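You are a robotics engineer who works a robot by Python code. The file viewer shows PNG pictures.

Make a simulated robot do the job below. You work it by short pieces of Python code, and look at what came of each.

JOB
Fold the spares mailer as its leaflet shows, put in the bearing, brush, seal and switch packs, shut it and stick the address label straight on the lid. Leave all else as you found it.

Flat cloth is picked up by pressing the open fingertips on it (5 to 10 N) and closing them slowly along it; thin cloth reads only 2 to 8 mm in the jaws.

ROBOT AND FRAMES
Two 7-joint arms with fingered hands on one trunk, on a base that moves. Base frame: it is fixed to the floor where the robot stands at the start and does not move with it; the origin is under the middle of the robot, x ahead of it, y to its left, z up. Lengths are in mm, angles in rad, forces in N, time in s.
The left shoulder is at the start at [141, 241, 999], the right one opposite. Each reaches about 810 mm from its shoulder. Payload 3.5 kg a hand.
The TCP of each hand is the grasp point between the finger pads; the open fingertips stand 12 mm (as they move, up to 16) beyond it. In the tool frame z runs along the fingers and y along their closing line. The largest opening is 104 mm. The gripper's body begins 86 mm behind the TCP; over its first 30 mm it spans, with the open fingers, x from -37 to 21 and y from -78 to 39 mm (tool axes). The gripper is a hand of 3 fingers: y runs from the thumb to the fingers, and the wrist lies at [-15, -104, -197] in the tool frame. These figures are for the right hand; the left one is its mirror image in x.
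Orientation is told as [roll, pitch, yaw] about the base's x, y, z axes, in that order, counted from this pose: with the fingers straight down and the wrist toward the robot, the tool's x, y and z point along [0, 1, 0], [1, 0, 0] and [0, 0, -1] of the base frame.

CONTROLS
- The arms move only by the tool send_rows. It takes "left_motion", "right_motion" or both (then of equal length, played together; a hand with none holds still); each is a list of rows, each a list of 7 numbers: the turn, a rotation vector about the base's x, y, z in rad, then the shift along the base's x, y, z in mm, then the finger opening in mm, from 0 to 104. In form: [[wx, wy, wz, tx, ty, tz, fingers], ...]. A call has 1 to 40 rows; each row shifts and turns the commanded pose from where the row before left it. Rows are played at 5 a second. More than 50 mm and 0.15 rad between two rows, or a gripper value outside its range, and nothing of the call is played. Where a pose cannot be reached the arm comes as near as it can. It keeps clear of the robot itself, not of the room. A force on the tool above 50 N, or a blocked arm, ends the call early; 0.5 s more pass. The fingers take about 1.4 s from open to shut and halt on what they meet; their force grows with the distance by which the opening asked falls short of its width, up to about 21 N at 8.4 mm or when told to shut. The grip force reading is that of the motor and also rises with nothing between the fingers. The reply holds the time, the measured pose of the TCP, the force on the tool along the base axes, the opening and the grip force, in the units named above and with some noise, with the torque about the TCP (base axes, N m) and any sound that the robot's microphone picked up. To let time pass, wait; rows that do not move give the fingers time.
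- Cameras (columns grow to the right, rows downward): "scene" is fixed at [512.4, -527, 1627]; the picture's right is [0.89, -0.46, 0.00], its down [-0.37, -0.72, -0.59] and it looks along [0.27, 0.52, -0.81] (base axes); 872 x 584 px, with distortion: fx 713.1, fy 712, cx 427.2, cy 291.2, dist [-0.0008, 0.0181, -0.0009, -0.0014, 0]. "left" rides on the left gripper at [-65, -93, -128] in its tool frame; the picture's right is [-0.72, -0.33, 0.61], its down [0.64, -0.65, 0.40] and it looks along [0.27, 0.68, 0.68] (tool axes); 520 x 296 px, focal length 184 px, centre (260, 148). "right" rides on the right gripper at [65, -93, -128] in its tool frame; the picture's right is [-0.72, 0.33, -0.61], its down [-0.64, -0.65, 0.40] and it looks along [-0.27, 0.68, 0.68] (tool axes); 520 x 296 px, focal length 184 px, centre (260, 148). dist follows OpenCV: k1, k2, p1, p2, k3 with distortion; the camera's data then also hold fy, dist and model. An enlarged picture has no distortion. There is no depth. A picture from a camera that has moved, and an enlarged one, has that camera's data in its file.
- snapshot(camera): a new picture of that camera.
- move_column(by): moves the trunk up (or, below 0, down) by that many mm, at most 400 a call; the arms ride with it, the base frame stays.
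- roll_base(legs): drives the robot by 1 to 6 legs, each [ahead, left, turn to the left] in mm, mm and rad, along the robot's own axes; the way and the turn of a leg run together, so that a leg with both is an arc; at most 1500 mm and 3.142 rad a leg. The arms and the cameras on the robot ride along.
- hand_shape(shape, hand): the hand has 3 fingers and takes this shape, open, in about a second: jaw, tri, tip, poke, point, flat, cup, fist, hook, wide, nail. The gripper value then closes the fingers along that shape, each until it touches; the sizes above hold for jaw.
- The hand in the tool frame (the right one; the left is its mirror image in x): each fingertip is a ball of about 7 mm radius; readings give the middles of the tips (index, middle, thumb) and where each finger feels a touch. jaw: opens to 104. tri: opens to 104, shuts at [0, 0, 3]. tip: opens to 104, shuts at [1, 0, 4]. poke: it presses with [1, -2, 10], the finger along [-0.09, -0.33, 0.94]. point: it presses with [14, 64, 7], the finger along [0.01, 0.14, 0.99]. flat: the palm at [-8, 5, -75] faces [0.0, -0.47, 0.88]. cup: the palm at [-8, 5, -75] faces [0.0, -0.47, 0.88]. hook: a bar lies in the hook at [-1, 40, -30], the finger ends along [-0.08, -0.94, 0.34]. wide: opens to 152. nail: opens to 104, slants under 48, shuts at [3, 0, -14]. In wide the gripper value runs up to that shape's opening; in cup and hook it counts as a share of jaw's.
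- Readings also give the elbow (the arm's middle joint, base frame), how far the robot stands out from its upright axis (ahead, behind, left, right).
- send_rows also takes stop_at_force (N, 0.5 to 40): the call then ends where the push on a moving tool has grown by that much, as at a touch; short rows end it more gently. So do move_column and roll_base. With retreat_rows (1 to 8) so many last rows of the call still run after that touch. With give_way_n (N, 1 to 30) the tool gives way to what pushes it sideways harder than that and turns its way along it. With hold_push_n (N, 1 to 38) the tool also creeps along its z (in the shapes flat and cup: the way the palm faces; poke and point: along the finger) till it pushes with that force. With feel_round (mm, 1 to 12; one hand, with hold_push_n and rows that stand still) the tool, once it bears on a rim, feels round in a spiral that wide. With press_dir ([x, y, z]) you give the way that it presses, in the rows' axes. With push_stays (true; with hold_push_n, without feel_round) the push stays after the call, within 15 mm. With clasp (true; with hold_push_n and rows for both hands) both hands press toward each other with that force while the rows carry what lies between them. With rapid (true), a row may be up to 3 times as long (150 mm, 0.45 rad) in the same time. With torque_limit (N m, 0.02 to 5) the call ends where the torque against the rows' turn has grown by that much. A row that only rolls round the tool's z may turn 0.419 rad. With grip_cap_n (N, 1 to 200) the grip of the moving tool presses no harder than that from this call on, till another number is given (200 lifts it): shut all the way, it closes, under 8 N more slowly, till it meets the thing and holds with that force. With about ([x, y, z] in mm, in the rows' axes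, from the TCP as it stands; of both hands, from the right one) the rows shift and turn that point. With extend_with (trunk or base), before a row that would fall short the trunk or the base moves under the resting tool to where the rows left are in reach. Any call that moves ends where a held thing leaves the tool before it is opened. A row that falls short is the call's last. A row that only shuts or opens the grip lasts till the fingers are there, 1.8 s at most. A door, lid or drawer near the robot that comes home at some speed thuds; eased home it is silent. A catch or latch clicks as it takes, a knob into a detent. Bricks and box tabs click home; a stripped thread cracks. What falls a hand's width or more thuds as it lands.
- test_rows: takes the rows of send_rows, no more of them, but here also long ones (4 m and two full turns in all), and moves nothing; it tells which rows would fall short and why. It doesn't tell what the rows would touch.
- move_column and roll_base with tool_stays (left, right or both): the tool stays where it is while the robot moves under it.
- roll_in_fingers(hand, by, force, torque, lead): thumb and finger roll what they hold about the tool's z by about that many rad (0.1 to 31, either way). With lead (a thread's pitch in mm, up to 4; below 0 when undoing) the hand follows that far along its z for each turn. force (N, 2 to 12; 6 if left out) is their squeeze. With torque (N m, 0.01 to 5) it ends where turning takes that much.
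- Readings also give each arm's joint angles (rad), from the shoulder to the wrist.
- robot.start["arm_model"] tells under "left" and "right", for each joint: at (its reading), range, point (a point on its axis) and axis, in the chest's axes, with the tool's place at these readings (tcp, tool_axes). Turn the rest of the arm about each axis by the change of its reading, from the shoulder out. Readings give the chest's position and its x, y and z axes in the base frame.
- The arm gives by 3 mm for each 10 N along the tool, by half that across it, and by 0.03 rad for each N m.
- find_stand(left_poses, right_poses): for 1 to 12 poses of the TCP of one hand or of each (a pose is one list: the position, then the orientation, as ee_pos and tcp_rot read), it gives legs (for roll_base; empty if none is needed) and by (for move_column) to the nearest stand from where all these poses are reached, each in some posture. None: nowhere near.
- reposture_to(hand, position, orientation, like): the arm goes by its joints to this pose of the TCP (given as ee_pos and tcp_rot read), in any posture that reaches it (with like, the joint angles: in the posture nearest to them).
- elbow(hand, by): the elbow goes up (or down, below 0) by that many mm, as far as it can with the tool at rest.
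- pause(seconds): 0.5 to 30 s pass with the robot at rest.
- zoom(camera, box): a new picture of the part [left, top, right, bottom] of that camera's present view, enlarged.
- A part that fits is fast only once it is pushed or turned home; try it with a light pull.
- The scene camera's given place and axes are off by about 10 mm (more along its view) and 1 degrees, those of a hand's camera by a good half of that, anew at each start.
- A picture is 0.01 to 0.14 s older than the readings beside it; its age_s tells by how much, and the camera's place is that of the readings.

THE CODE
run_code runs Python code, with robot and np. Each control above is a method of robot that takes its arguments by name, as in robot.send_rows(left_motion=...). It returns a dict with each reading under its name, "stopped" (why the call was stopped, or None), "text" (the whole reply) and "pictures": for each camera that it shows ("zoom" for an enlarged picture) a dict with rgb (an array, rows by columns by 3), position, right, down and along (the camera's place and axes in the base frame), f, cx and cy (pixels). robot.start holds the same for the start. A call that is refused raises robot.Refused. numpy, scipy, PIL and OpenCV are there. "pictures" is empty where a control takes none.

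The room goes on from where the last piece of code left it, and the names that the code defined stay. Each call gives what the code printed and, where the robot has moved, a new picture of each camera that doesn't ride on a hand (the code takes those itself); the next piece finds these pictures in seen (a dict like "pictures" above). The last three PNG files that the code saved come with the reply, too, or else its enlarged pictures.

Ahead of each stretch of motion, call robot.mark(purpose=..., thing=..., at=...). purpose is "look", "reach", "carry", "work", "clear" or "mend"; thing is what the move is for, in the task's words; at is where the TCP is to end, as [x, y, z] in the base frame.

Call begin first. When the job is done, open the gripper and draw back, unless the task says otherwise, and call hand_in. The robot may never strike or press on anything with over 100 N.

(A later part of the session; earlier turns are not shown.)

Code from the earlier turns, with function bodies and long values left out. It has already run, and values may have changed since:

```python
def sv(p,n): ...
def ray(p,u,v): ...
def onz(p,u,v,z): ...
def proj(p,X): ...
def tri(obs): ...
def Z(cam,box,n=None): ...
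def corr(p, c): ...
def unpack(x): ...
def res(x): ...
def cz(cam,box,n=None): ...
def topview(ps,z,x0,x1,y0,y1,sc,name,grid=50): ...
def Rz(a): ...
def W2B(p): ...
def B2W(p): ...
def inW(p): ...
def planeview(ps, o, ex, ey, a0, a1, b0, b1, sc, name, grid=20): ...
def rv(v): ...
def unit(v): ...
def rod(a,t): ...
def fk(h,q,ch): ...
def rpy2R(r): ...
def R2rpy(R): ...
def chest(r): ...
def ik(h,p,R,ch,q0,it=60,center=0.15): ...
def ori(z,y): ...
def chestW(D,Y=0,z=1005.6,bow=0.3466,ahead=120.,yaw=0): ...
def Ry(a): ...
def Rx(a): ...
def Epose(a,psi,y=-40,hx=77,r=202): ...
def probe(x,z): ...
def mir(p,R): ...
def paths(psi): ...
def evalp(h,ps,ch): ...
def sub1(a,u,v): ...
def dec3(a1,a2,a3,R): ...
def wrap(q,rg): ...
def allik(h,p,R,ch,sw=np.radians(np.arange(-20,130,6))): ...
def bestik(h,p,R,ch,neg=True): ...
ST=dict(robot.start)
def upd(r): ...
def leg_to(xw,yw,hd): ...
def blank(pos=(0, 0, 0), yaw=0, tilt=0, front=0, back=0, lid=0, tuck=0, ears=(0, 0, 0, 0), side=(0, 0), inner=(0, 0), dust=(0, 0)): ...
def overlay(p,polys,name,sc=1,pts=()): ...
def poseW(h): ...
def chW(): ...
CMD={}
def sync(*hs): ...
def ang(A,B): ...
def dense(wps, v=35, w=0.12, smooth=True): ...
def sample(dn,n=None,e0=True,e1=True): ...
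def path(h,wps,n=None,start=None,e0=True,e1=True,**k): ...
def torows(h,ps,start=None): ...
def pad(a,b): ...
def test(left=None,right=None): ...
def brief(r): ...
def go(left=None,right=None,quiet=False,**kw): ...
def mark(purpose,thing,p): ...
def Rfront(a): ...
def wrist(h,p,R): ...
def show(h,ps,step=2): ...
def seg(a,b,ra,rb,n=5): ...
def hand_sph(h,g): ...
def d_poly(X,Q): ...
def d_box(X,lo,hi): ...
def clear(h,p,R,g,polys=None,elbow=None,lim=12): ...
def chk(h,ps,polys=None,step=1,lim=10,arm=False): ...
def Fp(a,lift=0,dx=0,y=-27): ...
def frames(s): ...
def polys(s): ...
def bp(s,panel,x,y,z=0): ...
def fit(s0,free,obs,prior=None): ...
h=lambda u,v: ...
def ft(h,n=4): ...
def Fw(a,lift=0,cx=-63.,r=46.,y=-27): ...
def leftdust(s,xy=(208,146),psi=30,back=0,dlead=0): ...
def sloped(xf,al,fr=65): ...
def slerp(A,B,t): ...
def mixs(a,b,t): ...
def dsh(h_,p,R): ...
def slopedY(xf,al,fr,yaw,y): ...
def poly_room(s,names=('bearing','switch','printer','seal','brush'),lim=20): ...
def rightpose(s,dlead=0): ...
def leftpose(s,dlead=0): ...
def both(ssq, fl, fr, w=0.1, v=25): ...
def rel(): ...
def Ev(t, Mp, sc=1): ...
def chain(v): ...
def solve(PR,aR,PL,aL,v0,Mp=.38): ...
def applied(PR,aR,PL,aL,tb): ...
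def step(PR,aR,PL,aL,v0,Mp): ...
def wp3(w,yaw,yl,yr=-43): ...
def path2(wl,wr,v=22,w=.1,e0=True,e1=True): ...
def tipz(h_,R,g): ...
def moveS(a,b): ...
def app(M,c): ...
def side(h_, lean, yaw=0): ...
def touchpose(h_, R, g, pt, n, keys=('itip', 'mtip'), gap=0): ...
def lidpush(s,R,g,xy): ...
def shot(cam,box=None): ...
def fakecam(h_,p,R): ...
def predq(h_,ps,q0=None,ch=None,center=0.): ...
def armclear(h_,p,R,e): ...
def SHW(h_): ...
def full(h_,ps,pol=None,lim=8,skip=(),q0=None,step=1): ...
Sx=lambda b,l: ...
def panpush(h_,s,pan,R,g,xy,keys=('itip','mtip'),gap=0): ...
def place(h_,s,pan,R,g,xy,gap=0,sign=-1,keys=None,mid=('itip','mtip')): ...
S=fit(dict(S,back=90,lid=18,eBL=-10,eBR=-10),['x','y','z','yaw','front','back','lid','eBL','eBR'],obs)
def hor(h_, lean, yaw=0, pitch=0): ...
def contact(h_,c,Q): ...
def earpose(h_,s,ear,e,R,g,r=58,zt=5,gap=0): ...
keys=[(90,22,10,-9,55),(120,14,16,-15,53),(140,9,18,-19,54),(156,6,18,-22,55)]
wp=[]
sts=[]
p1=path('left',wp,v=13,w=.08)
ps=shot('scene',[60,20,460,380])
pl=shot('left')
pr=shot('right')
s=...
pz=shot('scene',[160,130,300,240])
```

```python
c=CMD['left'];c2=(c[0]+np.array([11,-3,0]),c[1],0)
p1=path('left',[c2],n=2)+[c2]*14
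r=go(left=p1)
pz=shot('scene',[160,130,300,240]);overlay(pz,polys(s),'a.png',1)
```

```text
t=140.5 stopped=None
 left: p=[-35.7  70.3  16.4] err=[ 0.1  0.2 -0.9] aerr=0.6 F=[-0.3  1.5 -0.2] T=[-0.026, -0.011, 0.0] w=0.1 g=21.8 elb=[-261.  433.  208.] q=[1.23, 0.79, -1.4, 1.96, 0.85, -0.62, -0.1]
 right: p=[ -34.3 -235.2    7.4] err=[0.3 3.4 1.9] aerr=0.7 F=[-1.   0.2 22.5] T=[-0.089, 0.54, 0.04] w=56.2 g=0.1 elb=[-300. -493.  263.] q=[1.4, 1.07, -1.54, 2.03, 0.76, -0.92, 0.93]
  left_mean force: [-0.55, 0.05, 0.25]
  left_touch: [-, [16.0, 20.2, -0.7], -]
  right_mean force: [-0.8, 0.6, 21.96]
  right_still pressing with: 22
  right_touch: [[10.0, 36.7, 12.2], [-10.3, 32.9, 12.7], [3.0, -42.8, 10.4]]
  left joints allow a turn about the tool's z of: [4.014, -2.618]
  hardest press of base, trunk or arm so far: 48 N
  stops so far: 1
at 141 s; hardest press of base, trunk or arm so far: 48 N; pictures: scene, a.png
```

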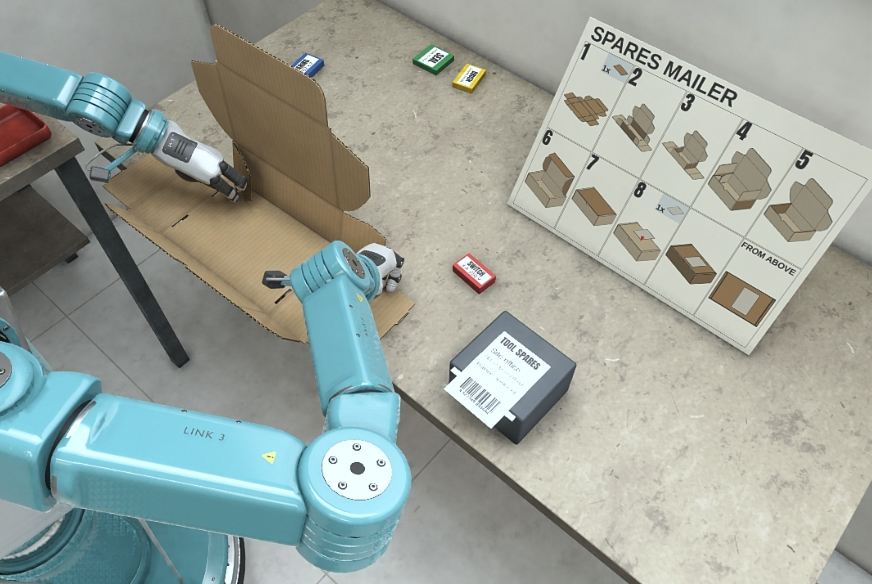

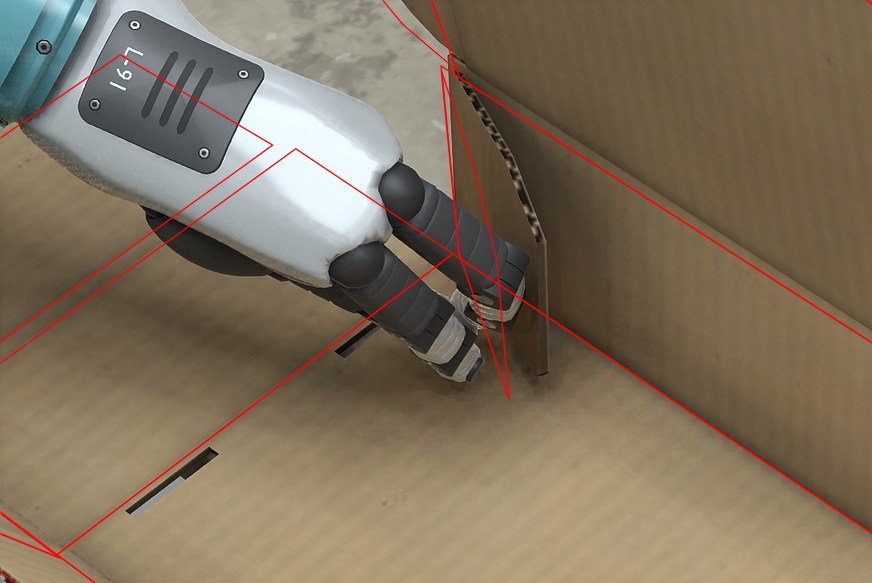

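```python
def spheres(h_,c):
    v=[(k,c[0]+c[1]@cc,r) for k,vv in hand_sph(h_,c[2]).items() for cc,r in vv];return v
def hh(cl,cr,el=None,er=None):
    A=spheres('left',cl);B=spheres('right',cr)
    if el is not None: A+=[('forearm',c,r) for c,r in seg(wrist('left',cl[0],cl[1]),el,50,62,8)]
    if er is not None: B+=[('forearm',c,r) for c,r in seg(wrist('right',cr[0],cr[1]),er,50,62,8)]
    XA=np.array([a[1] for a in A]);XB=np.array([a[1] for a in B]);D=np.linalg.norm(XA[:,None]-XB[None],axis=2)-np.array([a[2] for a in A])[:,None]-np.array([b[2] for b in B])[None]
    i,j=np.unravel_index(D.argmin(),D.shape);return round(float(D[i,j])),A[i][0],B[j][0]
def elb(h_): return B2W(ST[h_+'_elbow'])
def cur(h_): return (*poseW(h_),ST[h_+'_width'])
S['eBL']=97;S['back']=90;S['lid']=12
fw=[]
for a,l,y,pt in[(61,8,14,-12),(80,8,14,-10),(100,8,12,-6),(120,8,10,0),(133,8,10,0),(144,8,10,0)]:
    s2=dict(S);s2['front']=a;R=hor('left',l,y,pt);c=place('left',s2,'front',R,0,(-77-57,-45));fw.append(c)
    print(a,c[0].round(),dsh('left',c[0],R),contact('left',c,polys(s2)['front']),hh(c,cur('right'),None,elb('right')),[x for x in clear('left',*c,polys(s2),None,25) if x[2]!='front'][:4])
```

```text
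61 [-204.  -53.   35.] 285 [(-0.3, 'middle', [-193.0, -71.0, 61.0]), (2.6, 'middle', [-193.0, -66.0, 49.0])] (117, 'middle', 'cam') []
80 [-183.  -52.   51.] 299 [(-0.2, 'middle', [-171.0, -65.0, 64.0]), (1.9, 'mtip', [-170.0, -57.0, 50.0])] (107, 'middle', 'cam') []
100 [-160.  -51.   57.] 327 [(-0.4, 'mtip', [-148.0, -56.0, 56.0]), (2.0, 'middle', [-148.0, -64.0, 70.0])] (101, 'index', 'cam') []
120 [-139.  -50.   56.] 364 [(-0.2, 'mtip', [-127.0, -55.0, 53.0]), (5.8, 'middle', [-125.0, -63.0, 67.0])] (99, 'index', 'cam') []
133 [-126.  -49.   51.] 376 [(-0.1, 'mtip', [-114.0, -55.0, 48.0]), (8.0, 'ttip', [-127.0, -42.0, 47.0])] (100, 'index', 'cam') []
144 [-116.  -49.   43.] 387 [(-0.5, 'mtip', [-103.0, -54.0, 40.0]), (5.7, 'ttip', [-117.0, -42.0, 39.0])] (103, 'index', 'cam') []
at 141 s; hardest press of base, trunk or arm so far: 48 N; pictures: none, as the robot has not moved
```

```python
fw=[];fs=[]
for a,l,y,pt in[(61,8,14,-12),(80,8,14,-10),(100,8,12,-6),(120,8,10,0),(133,8,10,0),(144,8,10,0)]:
    s2=dict(S);s2['front']=a;R=hor('left',l,y,pt);c=place('left',s2,'front',R,0,(-77-57,-70));fw.append(c);fs.append(s2)
w1=[(np.array([-60,86,20.]),hor('left',8,18,-19),0),(np.array([-76,112,40.]),hor('left',10,16,-15),0),(np.array([-100,108,85.]),hor('left',10,15,-12),0),
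    (np.array([-160,20,108.]),hor('left',8,14,-10),0),(np.array([-212,-62,92.]),fw[0][1],0),(fw[0][0]+[-10,0,10],fw[0][1],0)]
p1=path('left',w1,v=28,w=.1)
o=full('left',p1,polys(S),lim=10,skip=('earBL','table','sideL','base','innerL'))
print([dsh('left',c[0],c[1]) for c in p1]);print(test(left=p1))
```

```text
left 15 rows; arm clearance (68, 'tray') at 14 joint margin 0.11 end elbow [-212.  325.  182.] q [1.3, 0.4, -1.6, 2.3, 0.5, -1.1, 0.5]
   13 [-213.  -75.   61.] 0 [(9, 'mtip', 'front')]
   14 [-213.  -78.   45.] 0 [(10, 'middle', 'front')]
[359, 347, 341, 326, 313, 300, 288, 279, 273, 266, 261, 263, 270, 283, 290]
left hand would fall short: row 13, 14 (row 13: the arm would meet the robot's body; short by 7.0 mm and 0.0 rad; another posture of the arm reaches the last pose; with extend_with the robot looks for a place from which the rows are in reach)
left fingertips at the last pose, as now bent (base frame): [[467.0, 80.0, 826.0], [479.0, 90.0, 830.0], [470.0, 88.0, 829.0]]
at 141 s; hardest press of base, trunk or arm so far: 48 N; pictures: scene
```

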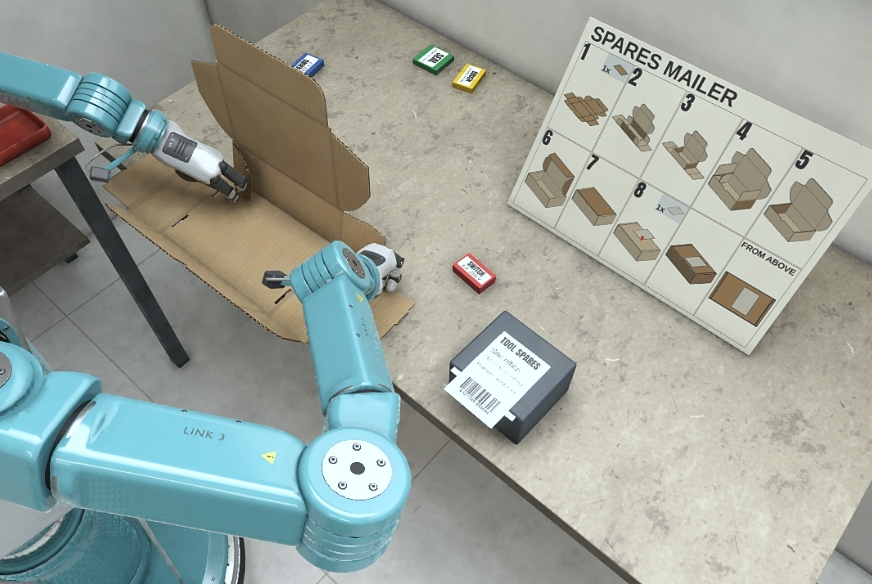

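```python
fw=[];fs=[]
for a,l,y,pt in[(61,8,2,2),(80,8,2,2),(100,8,2,2),(120,8,4,2),(133,8,5,2),(144,8,6,2)]:
    s2=dict(S);s2['front']=a;R=hor('left',l,y,pt);c=place('left',s2,'front',R,0,(-77-57,-70));fw.append(c);fs.append(s2);print(a,c[0].round(),contact('left',c,polys(s2)['front']))
w1=[(np.array([-60,86,20.]),hor('left',8,18,-19),0),(np.array([-76,112,40.]),hor('left',10,16,-14),0),(np.array([-100,108,85.]),hor('left',10,12,-8),0),
    (np.array([-160,20,105.]),hor('left',8,6,-2),0),(np.array([-212,-62,90.]),fw[0][1],0),(fw[0][0]+[-8,0,10],fw[0][1],0)]
p1=path('left',w1,v=28,w=.1)
o=full('left',p1,polys(S),lim=10,skip=('earBL','table','sideL','base','innerL'))
p2=path('left',fw,start=p1[-1],v=13)
print([dsh('left',c[0],c[1]) for c in p1]);print(test(left=p1+p2))
```

```text
61 [-205.  -77.   34.] [(-0.4, 'middle', [-192.0, -98.0, 56.0]), (2.1, 'middle', [-190.0, -104.0, 68.0])]
80 [-181.  -76.   51.] [(-0.4, 'middle', [-169.0, -92.0, 62.0]), (0.7, 'middle', [-167.0, -97.0, 74.0])]
100 [-158.  -75.   58.] [(-0.3, 'mtip', [-147.0, -82.0, 54.0]), (1.4, 'middle', [-146.0, -90.0, 69.0])]
120 [-137.  -74.   56.] [(-0.4, 'mtip', [-126.0, -81.0, 53.0]), (5.8, 'middle', [-125.0, -89.0, 67.0])]
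133 [-124.  -74.   51.] [(-0.4, 'mtip', [-112.0, -80.0, 47.0]), (7.2, 'ttip', [-125.0, -67.0, 47.0])]
144 [-114.  -73.   44.] [(-0.2, 'mtip', [-102.0, -80.0, 40.0]), (5.8, 'ttip', [-115.0, -66.0, 40.0])]
left 15 rows; arm clearance (85, 'tray') at 0 joint margin 0.31 end elbow [-197.  334.  222.] q [1.4, 0.4, -1.6, 2.1, 1.1, -0.8, 0.2]
   14 [-213.  -77.   44.] 0 [(9, 'middle', 'front')]
[359, 347, 343, 337, 331, 325, 319, 315, 313, 312, 313, 318, 324, 334, 340]
every row is in reach
left fingertips at the last pose, as now bent (base frame): [[556.0, 121.0, 825.0], [570.0, 129.0, 826.0], [561.0, 129.0, 827.0]]
at 141 s; hardest press of base, trunk or arm so far: 48 N; pictures: scene
```

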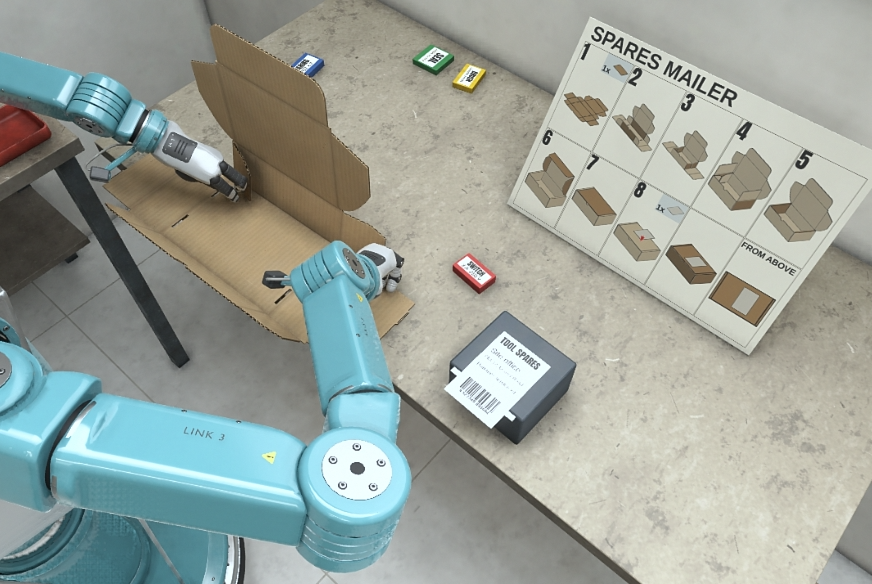

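```python
mark('reach','front wall of the mailer',p1[-1][0])
r=go(left=p1[:8],quiet=True)
ps=shot('scene',[60,20,460,380]);pl=shot('left');pz=shot('scene',[160,130,300,240])
print(brief(r))
overlay(ps,polys(S),'a.png',1);overlay(pl,polys(S),'b.png',2);overlay(pz,polys(S),'c.png',1)
```

```text
t=142.7 stopped=None
 left: p=[-147.6   44.6  100.4] err=[-2.   0.2 -3.3] aerr=0.6 F=[ 0.5  0.1 -0.7] T=[-0.007, -0.019, 0.0] w=0.1 g=21.1 elb=[-243.  439.  275.] q=[1.54, 0.82, -1.46, 2.19, 1.44, -0.83, -0.13]
 right: p=[ -34.2 -235.4    7.4] err=[0.3 3.3 1.9] aerr=0.6 F=[-0.7 -0.7 22. ] T=[-0.089, 0.54, 0.05] w=56.2 g=1.1 elb=[-302. -494.  265.] q=[1.4, 1.07, -1.54, 2.03, 0.76, -0.92, 0.93]
  right_still pressing with: 22
  right_touch: [[10.0, 36.6, 11.8], [-9.3, 32.9, 11.9], [3.2, -41.8, 10.9]]
  left joints allow a turn about the tool's z of: [3.316, -2.443]
  hardest press of base, trunk or arm so far: 48 N
  stops so far: 1
at 143 s; hardest press of base, trunk or arm so far: 48 N; pictures: scene, a.png, b.png, c.png
```

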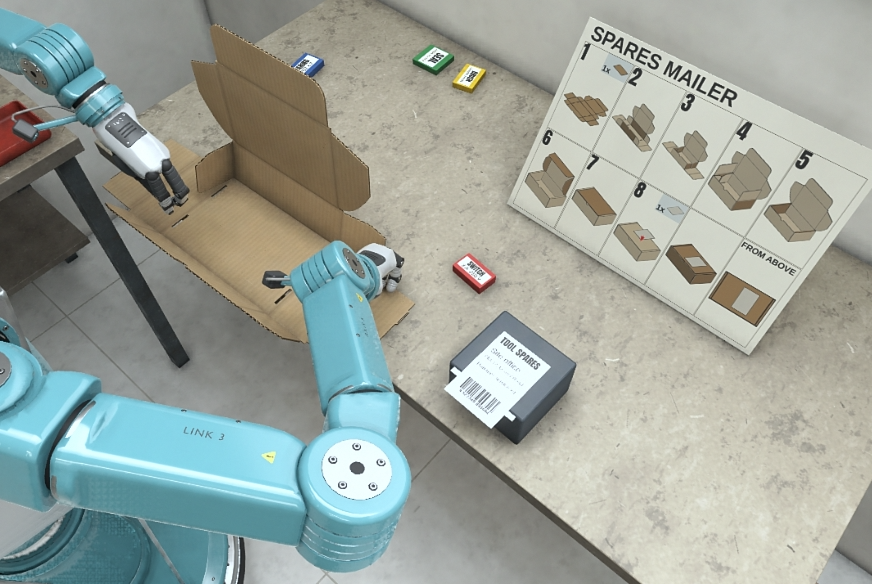

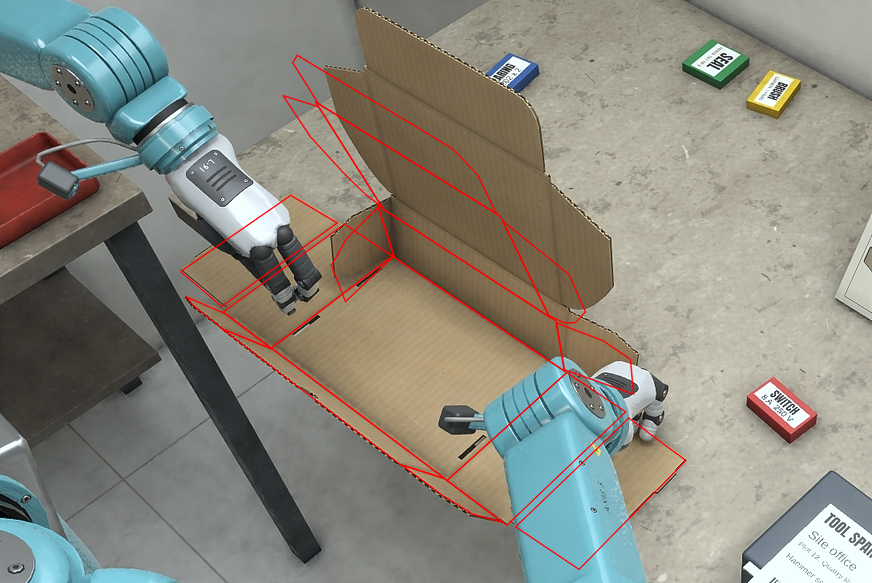

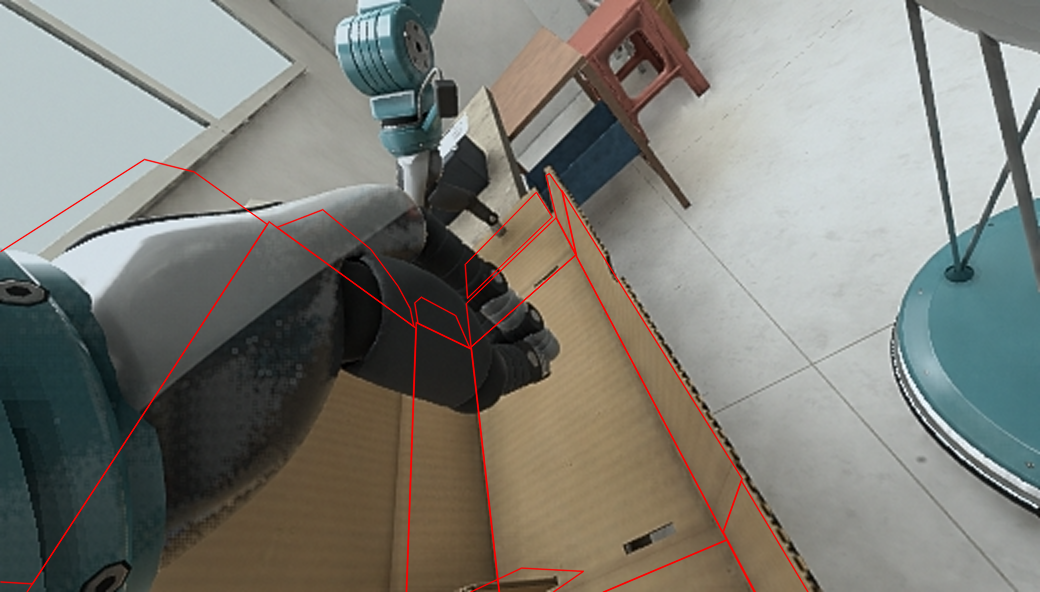

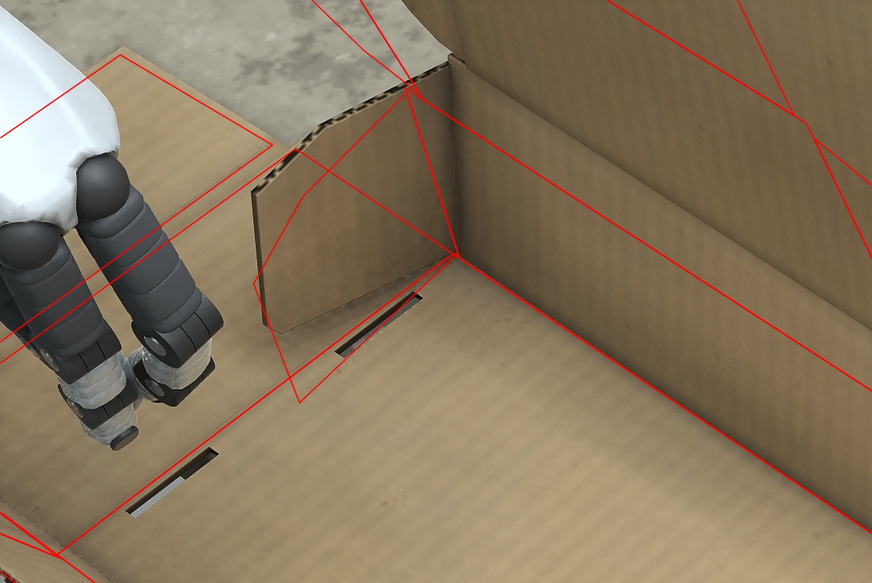

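```python
s=fit(S,['back','lid','eBL'],[(ps,(326,68),'dustL',(268,172)),(ps,(611,236),'dustR',(268,-172)),(ps,(613,284),'dustR',(213,-172)),(ps,(547,174),'lid',(297,-109)),(pz,(272,331),'earBL',(79,189)),(pz,(254,192),'earBL',(130,189)),(pz,(324,126),'earBL',(143,163)),(pz,(450,57),'back',(148,117))])
overlay(pz,polys(s),'a.png',1);overlay(ps,polys(s),'b.png',1)
```

```text
{'back': 74.8, 'lid': 12.3, 'eBL': 88.1} res [0.6, 1.8, 2.8, 2.9, 2.9, 0.3, 0.8, 1.3]
at 143 s; hardest press of base, trunk or arm so far: 48 N; pictures: a.png, b.png
```

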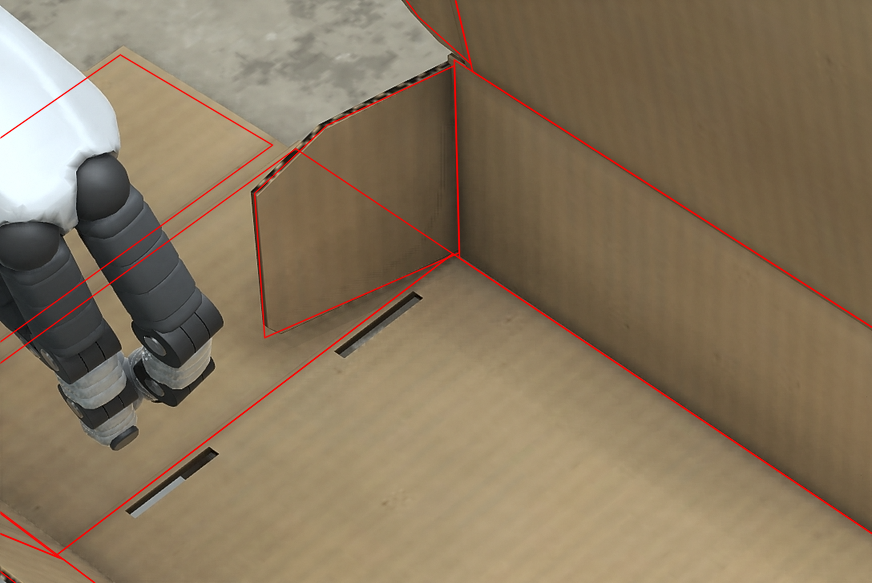

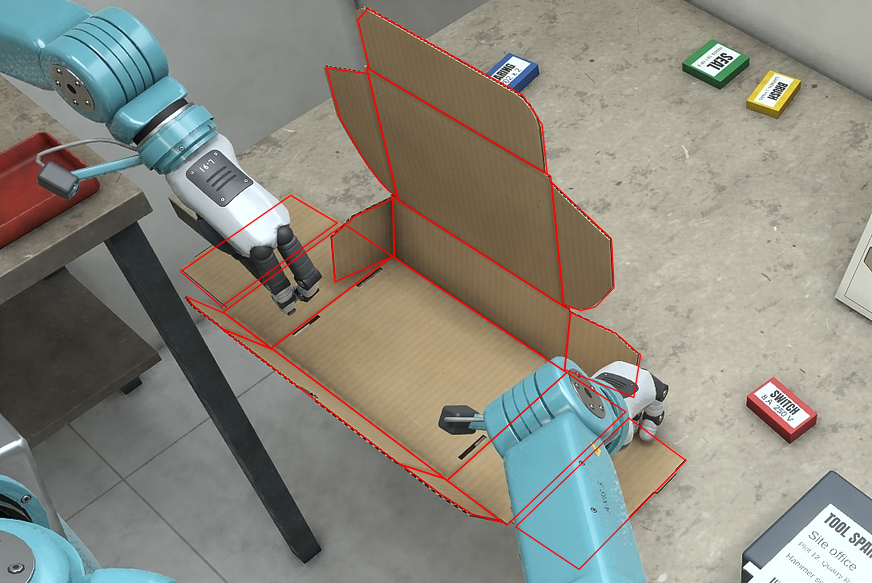

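```python
S.update(s)
w2=[w1[4],w1[5]]
pa=path('left',w2,v=28,w=.1,e1=True)
r=go(left=pa,quiet=True)
mark('work','front wall of the mailer',fw[-1][0])
pb=path('left',[(fw[0][0]+[4,0,9],fw[0][1],0)]+fw[1:5],v=13)
r=go(left=pb)
ps=shot('scene',[60,20,460,380]);pl=shot('left');pr=shot('right')
s=dict(S);s['front']=133
overlay(ps,polys(s),'a.png',1);overlay(pl,polys(s),'b.png',2);overlay(pr,polys(s),'c.png',2)
```

```text
t=147.1 stopped=None
 left: p=[-124.8  -75.    49.8] err=[-0.9 -1.1 -0.9] aerr=0.5 F=[-2.6 -1.1  0.5] T=[0.007, 0.019, -0.03] w=0.1 g=21.5 elb=[-183.  327.  240.] q=[1.49, 0.39, -1.54, 1.8, 1.41, -0.79, -0.12]
 right: p=[ -34.  -235.8    7.5] err=[0.5 2.9 2. ] aerr=0.5 F=[-0.2  0.2 21.8] T=[-0.111, 0.592, -0.01] w=56.2 g=0.9 elb=[-302. -493.  264.] q=[1.4, 1.07, -1.54, 2.03, 0.76, -0.92, 0.93]
  right_still pressing with: 22
  right_touch: [[10.0, 37.5, 11.4], [-10.1, 32.8, 11.9], [3.0, -41.8, 10.6]]
  left joints allow a turn about the tool's z of: [2.793, -2.967]
  hardest press of base, trunk or arm so far: 48 N
  stops so far: 1
at 147 s; hardest press of base, trunk or arm so far: 48 N; pictures: scene, a.png, b.png, c.png
```

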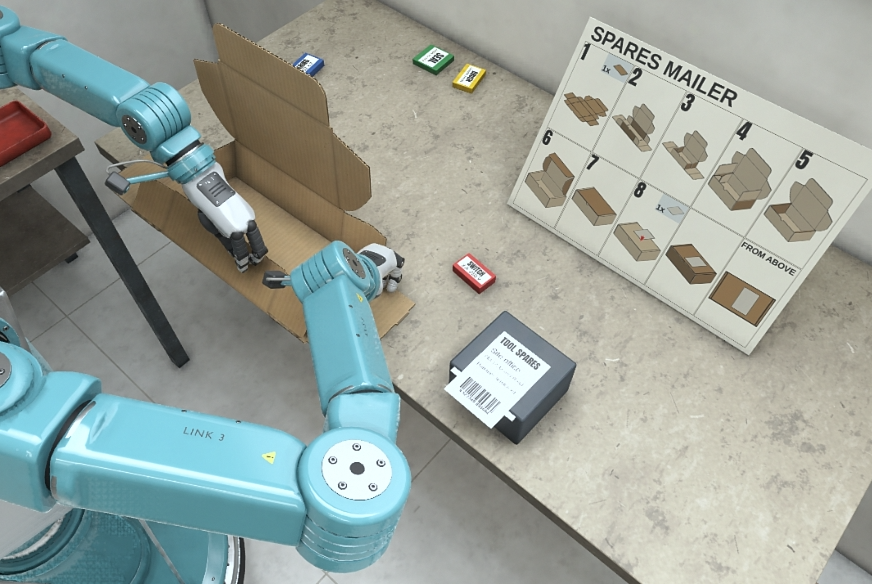

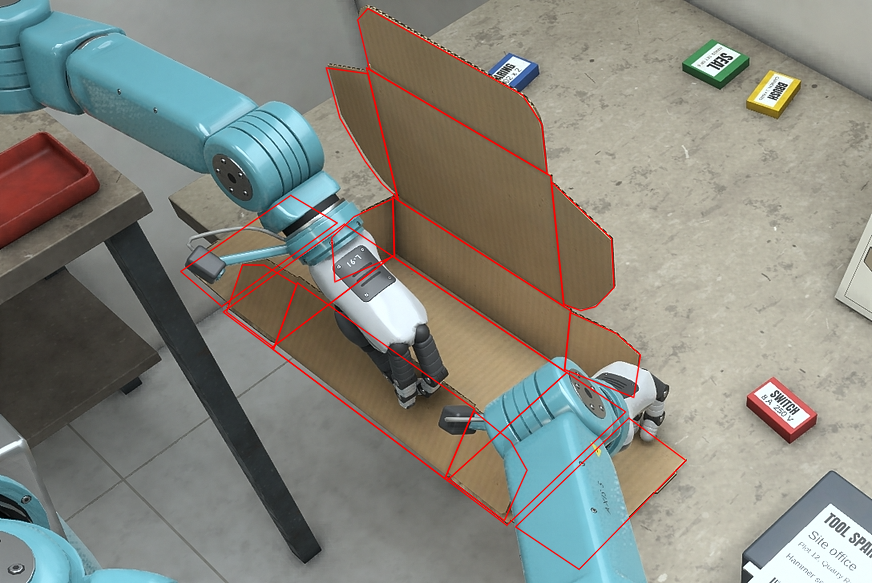

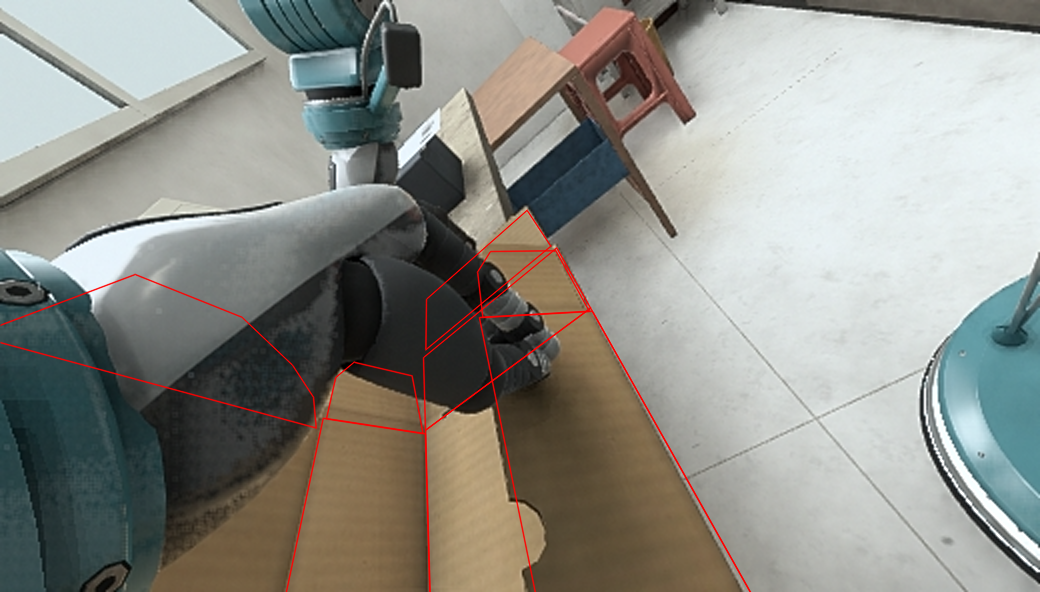

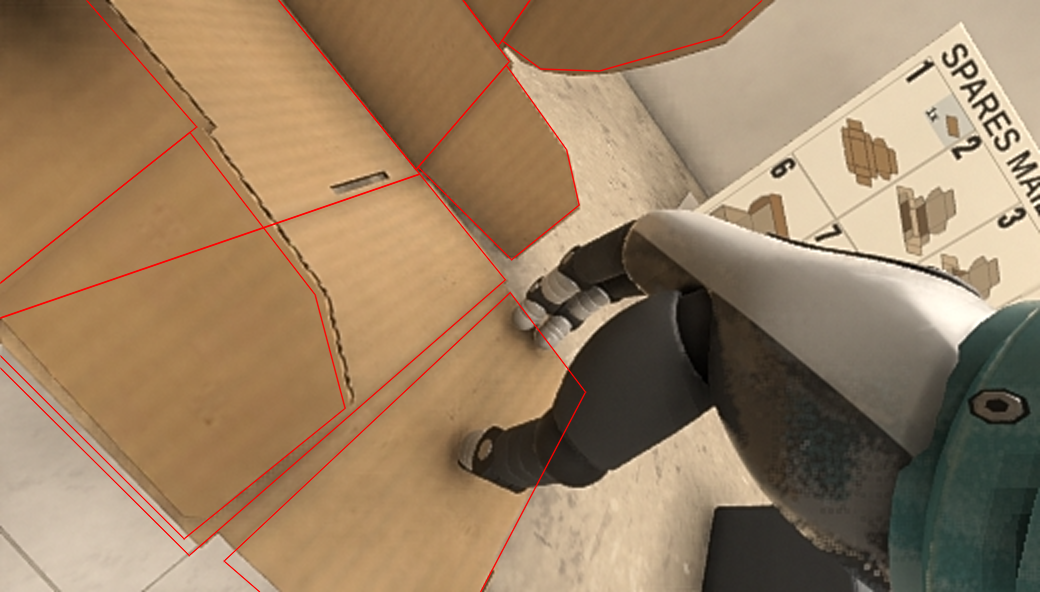

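```python
s2=dict(S);s2['front']=150;R=hor('left',8,6,2);c=place('left',s2,'front',R,0,(-77-57,-70))
pb=path('left',[fw[5],c],v=5)
r=go(left=pb,stop_at_force=9)
print(ft('left',2))
ps=shot('scene',[60,20,460,380]);pl=shot('left');pr=shot('right')
overlay(ps,polys(s2),'a.png',1);overlay(pl,polys(s2),'b.png',2);overlay(pr,polys(s2),'c.png',2)
```

```text
t=148.7 stopped=None
 left: p=[-111.8  -75.9   41.4] err=[-2.5 -2.7  2.5] aerr=0.2 F=[-6.2 -0.1  9.6] T=[0.006, -0.067, 0.0] w=0.1 g=20.8 elb=[-186.  323.  239.] q=[1.47, 0.38, -1.54, 1.74, 1.41, -0.77, -0.15]
 right: p=[ -34.9 -237.1    8.9] err=[-0.3  1.6  3.4] aerr=0.5 F=[ 0.7 -0.8 21.7] T=[-0.078, 0.568, -0.07] w=55.5 g=0.6 elb=[-302. -493.  264.] q=[1.4, 1.07, -1.54, 2.03, 0.76, -0.92, 0.93]
  left_touch: [-, [10.9, -2.7, 4.8], -]
  right_still pressing with: 22
  right_touch: [[9.3, 37.0, 12.2], [-9.0, 33.2, 12.0], [4.5, -41.2, 10.5]]
  left joints allow a turn about the tool's z of: [2.618, -2.967]
  hardest press of base, trunk or arm so far: 48 N
  stops so far: 1
([-5.25, -0.16, 7.94], [0.037, -0.042, 0.035])
at 150 s; hardest press of base, trunk or arm so far: 48 N; pictures: scene, a.png, b.png, c.png
```

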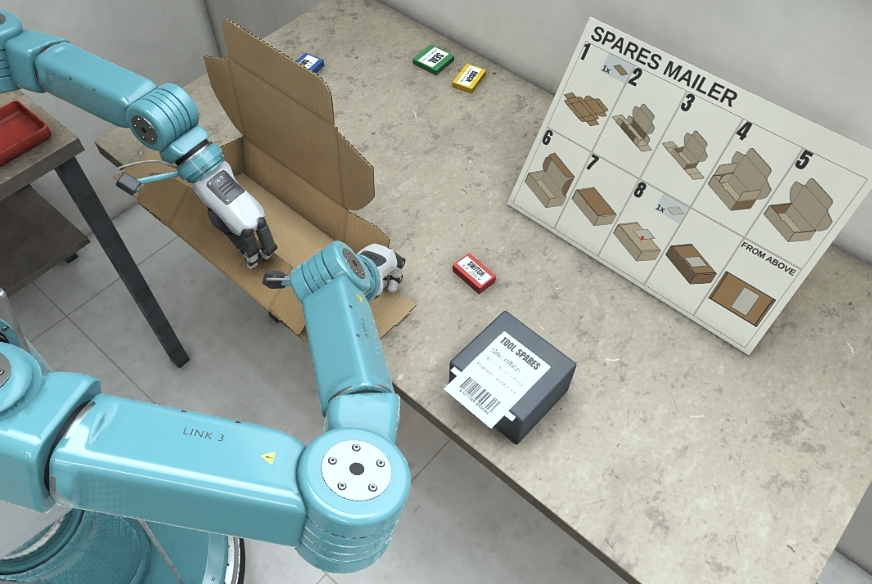

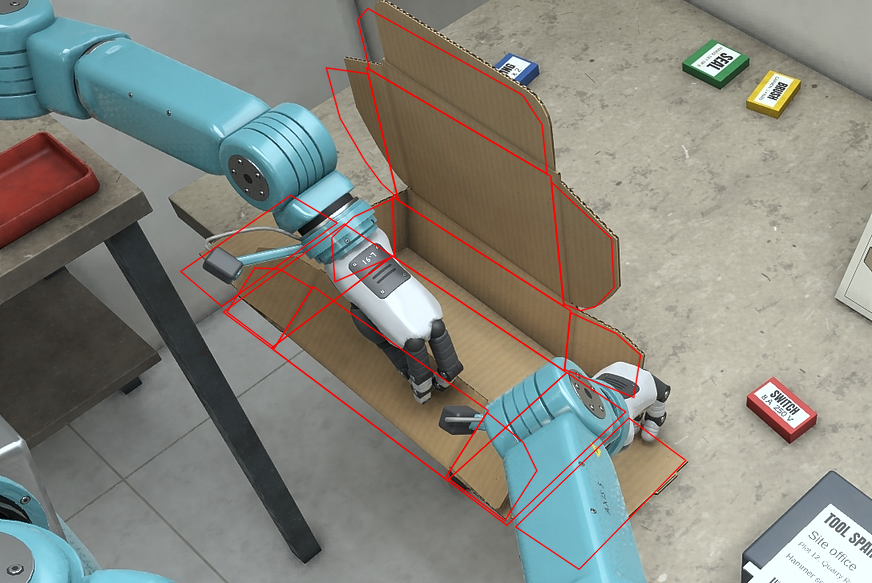

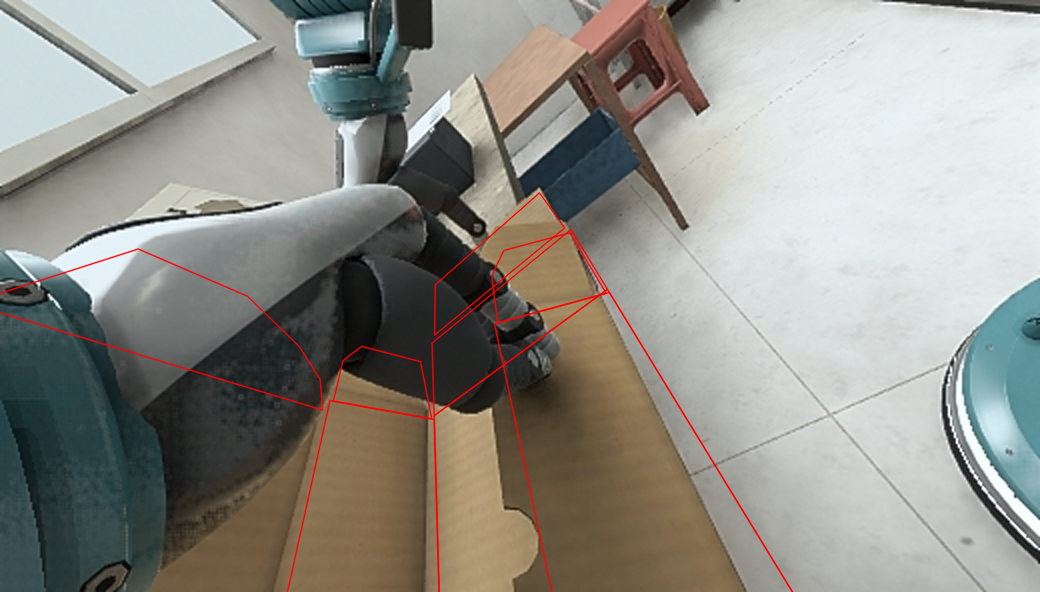

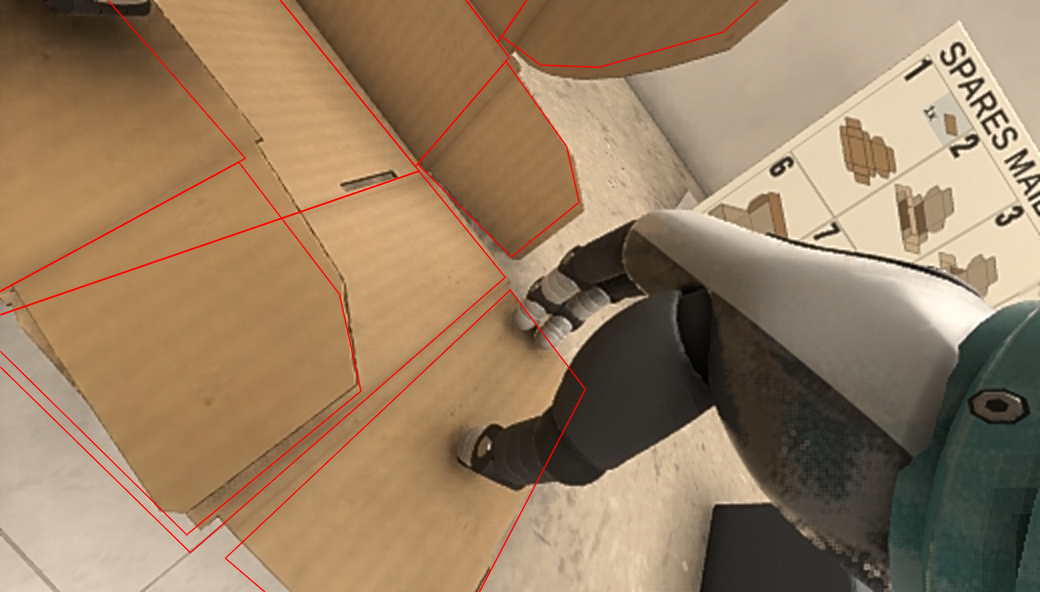

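```python
s=fit(s2,['x','y','yaw','front','back','lid','tilt'],[(pr,h(368,181),'base',(40,-113.3)),(pr,h(261,140),'front',(-148,-117)),(pr,h(12,290),'base',(-77,-118)),(ps,(410,250),'base',(77,118)),(ps,(345,57),'dustL',(268,172)),(ps,(618,237),'dustR',(268,-172)),(ps,(619,285),'dustR',(213,-172)),(ps,(688,461),'innerR',(70,-270)),(pl,h(504,508),'front',(-148,-13)),(pl,h(513,578),'front',(-148,13))],prior={'tilt':(0,1)})
overlay(ps,polys(s),'a.png',1);overlay(pl,polys(s),'b.png',2);overlay(pr,polys(s),'c.png',2)
```

```text
{'x': -62.5, 'y': -10.1, 'yaw': 0.4, 'front': 140.6, 'back': 80.4, 'lid': 4.6, 'tilt': 0.4} res [2.4, 1.7, 2.6, 1.1, 1.8, 1.6, 2.6, 2.2, 0.8, 5.4]
at 150 s; hardest press of base, trunk or arm so far: 48 N; pictures: a.png, b.png, c.png
```

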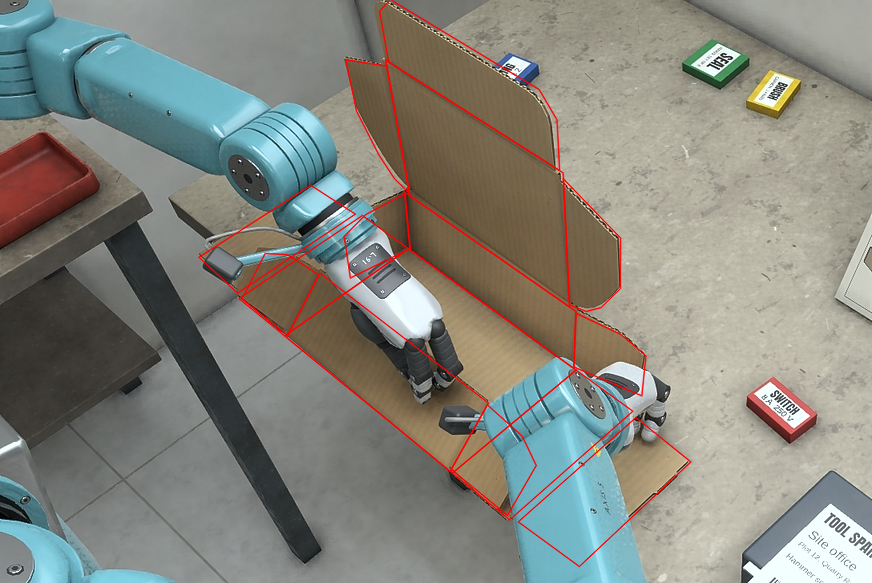

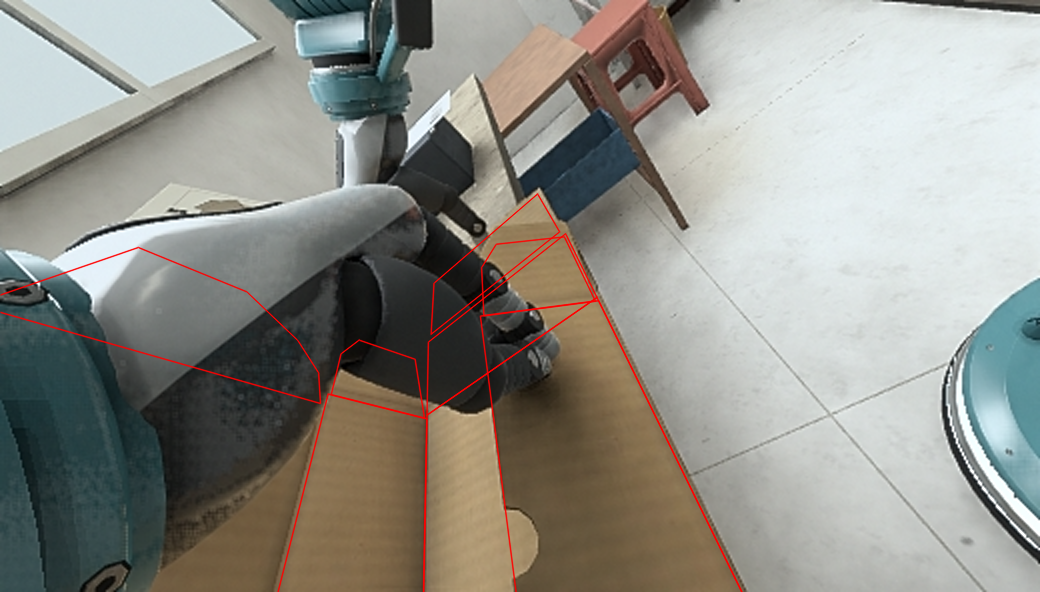

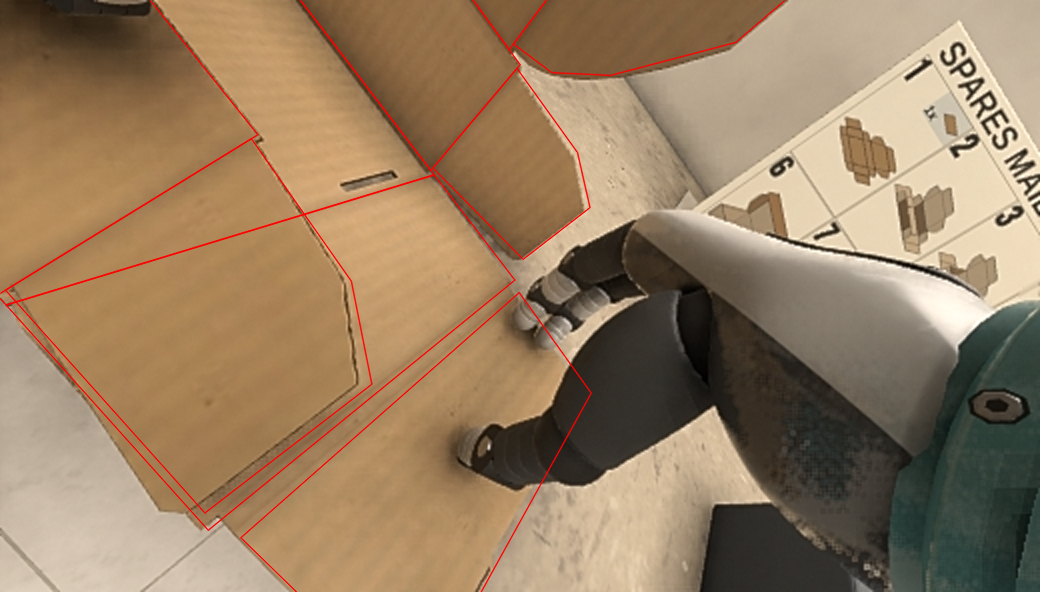

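```python
S.update({k:s[k] for k in('x','y','yaw')})
c=CMD['left'];c2=(c[0]+np.array([-1,0,-5]),c[1],0)
r=go(left=path('left',[c2],n=3),stop_at_force=9)
r=upd(robot.pause(seconds=5));print(brief(r))
pr=shot('right');ps=shot('scene',[60,20,460,380]);overlay(pr,polys(s),'c.png',2);overlay(ps,polys(s),'a.png',1)
```

```text
t=151.0 stopped=None
 left: p=[-110.7  -75.7   38.2] err=[-0.3 -2.5  4.3] aerr=0.3 F=[-3.2  0.1 11.5] T=[0.088, -0.077, 0.02] w=0.1 g=21.1 elb=[-189.  322.  238.] q=[1.47, 0.37, -1.54, 1.74, 1.4, -0.77, -0.15]
 right: p=[ -34.9 -237.1    8.9] err=[-0.3  1.6  3.4] aerr=0.5 F=[-0.1 -1.3 21.1] T=[-0.133, 0.536, -0.08] w=55.5 g=0.2 elb=[-302. -493.  264.] q=[1.4, 1.07, -1.54, 2.03, 0.76, -0.92, 0.93]
  left_touch: [-, [10.5, -3.9, 4.6], -]
  right_still pressing with: 22
  right_touch: [[10.1, 36.6, 12.3], [-9.1, 33.2, 11.5], [3.8, -41.5, 10.8]]
  left joints allow a turn about the tool's z of: [2.618, -2.967]
  hardest press of base, trunk or arm so far: 48 N
  stops so far: 1
t=156.0 stopped=None
 left: p=[-110.1  -75.6   38.9] err=[ 0.3 -2.4  5. ] aerr=0.3 F=[-2.3 -0.2 10.2] T=[0.067, -0.102, 0.04] w=0.1 g=21.6 elb=[-189.  322.  238.] q=[1.47, 0.37, -1.54, 1.74, 1.4, -0.77, -0.15]
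 right: p=[ -34.8 -237.     8.9] err=[-0.3  1.7  3.4] aerr=0.5 F=[ 0.5  0.  20.7] T=[-0.059, 0.507, -0.06] w=55.5 g=0.4 elb=[-302. -493.  264.] q=[1.4, 1.07, -1.54, 2.03, 0.76, -0.92, 0.93]
  left_mean force: [-1.99, -0.87, 10.05]
  left_touch: [-, [11.1, -2.5, 5.6], -]
  right_mean force: [0.79, -0.62, 21.24]
  right_still pressing with: 22
  right_touch: [[9.6, 36.8, 11.7], [-8.6, 33.9, 11.6], [4.3, -41.4, 10.8]]
  hardest press of base, trunk or arm so far: 48 N
  stops so far: 1
at 156 s; hardest press of base, trunk or arm so far: 48 N; pictures: scene, c.png, a.png
```

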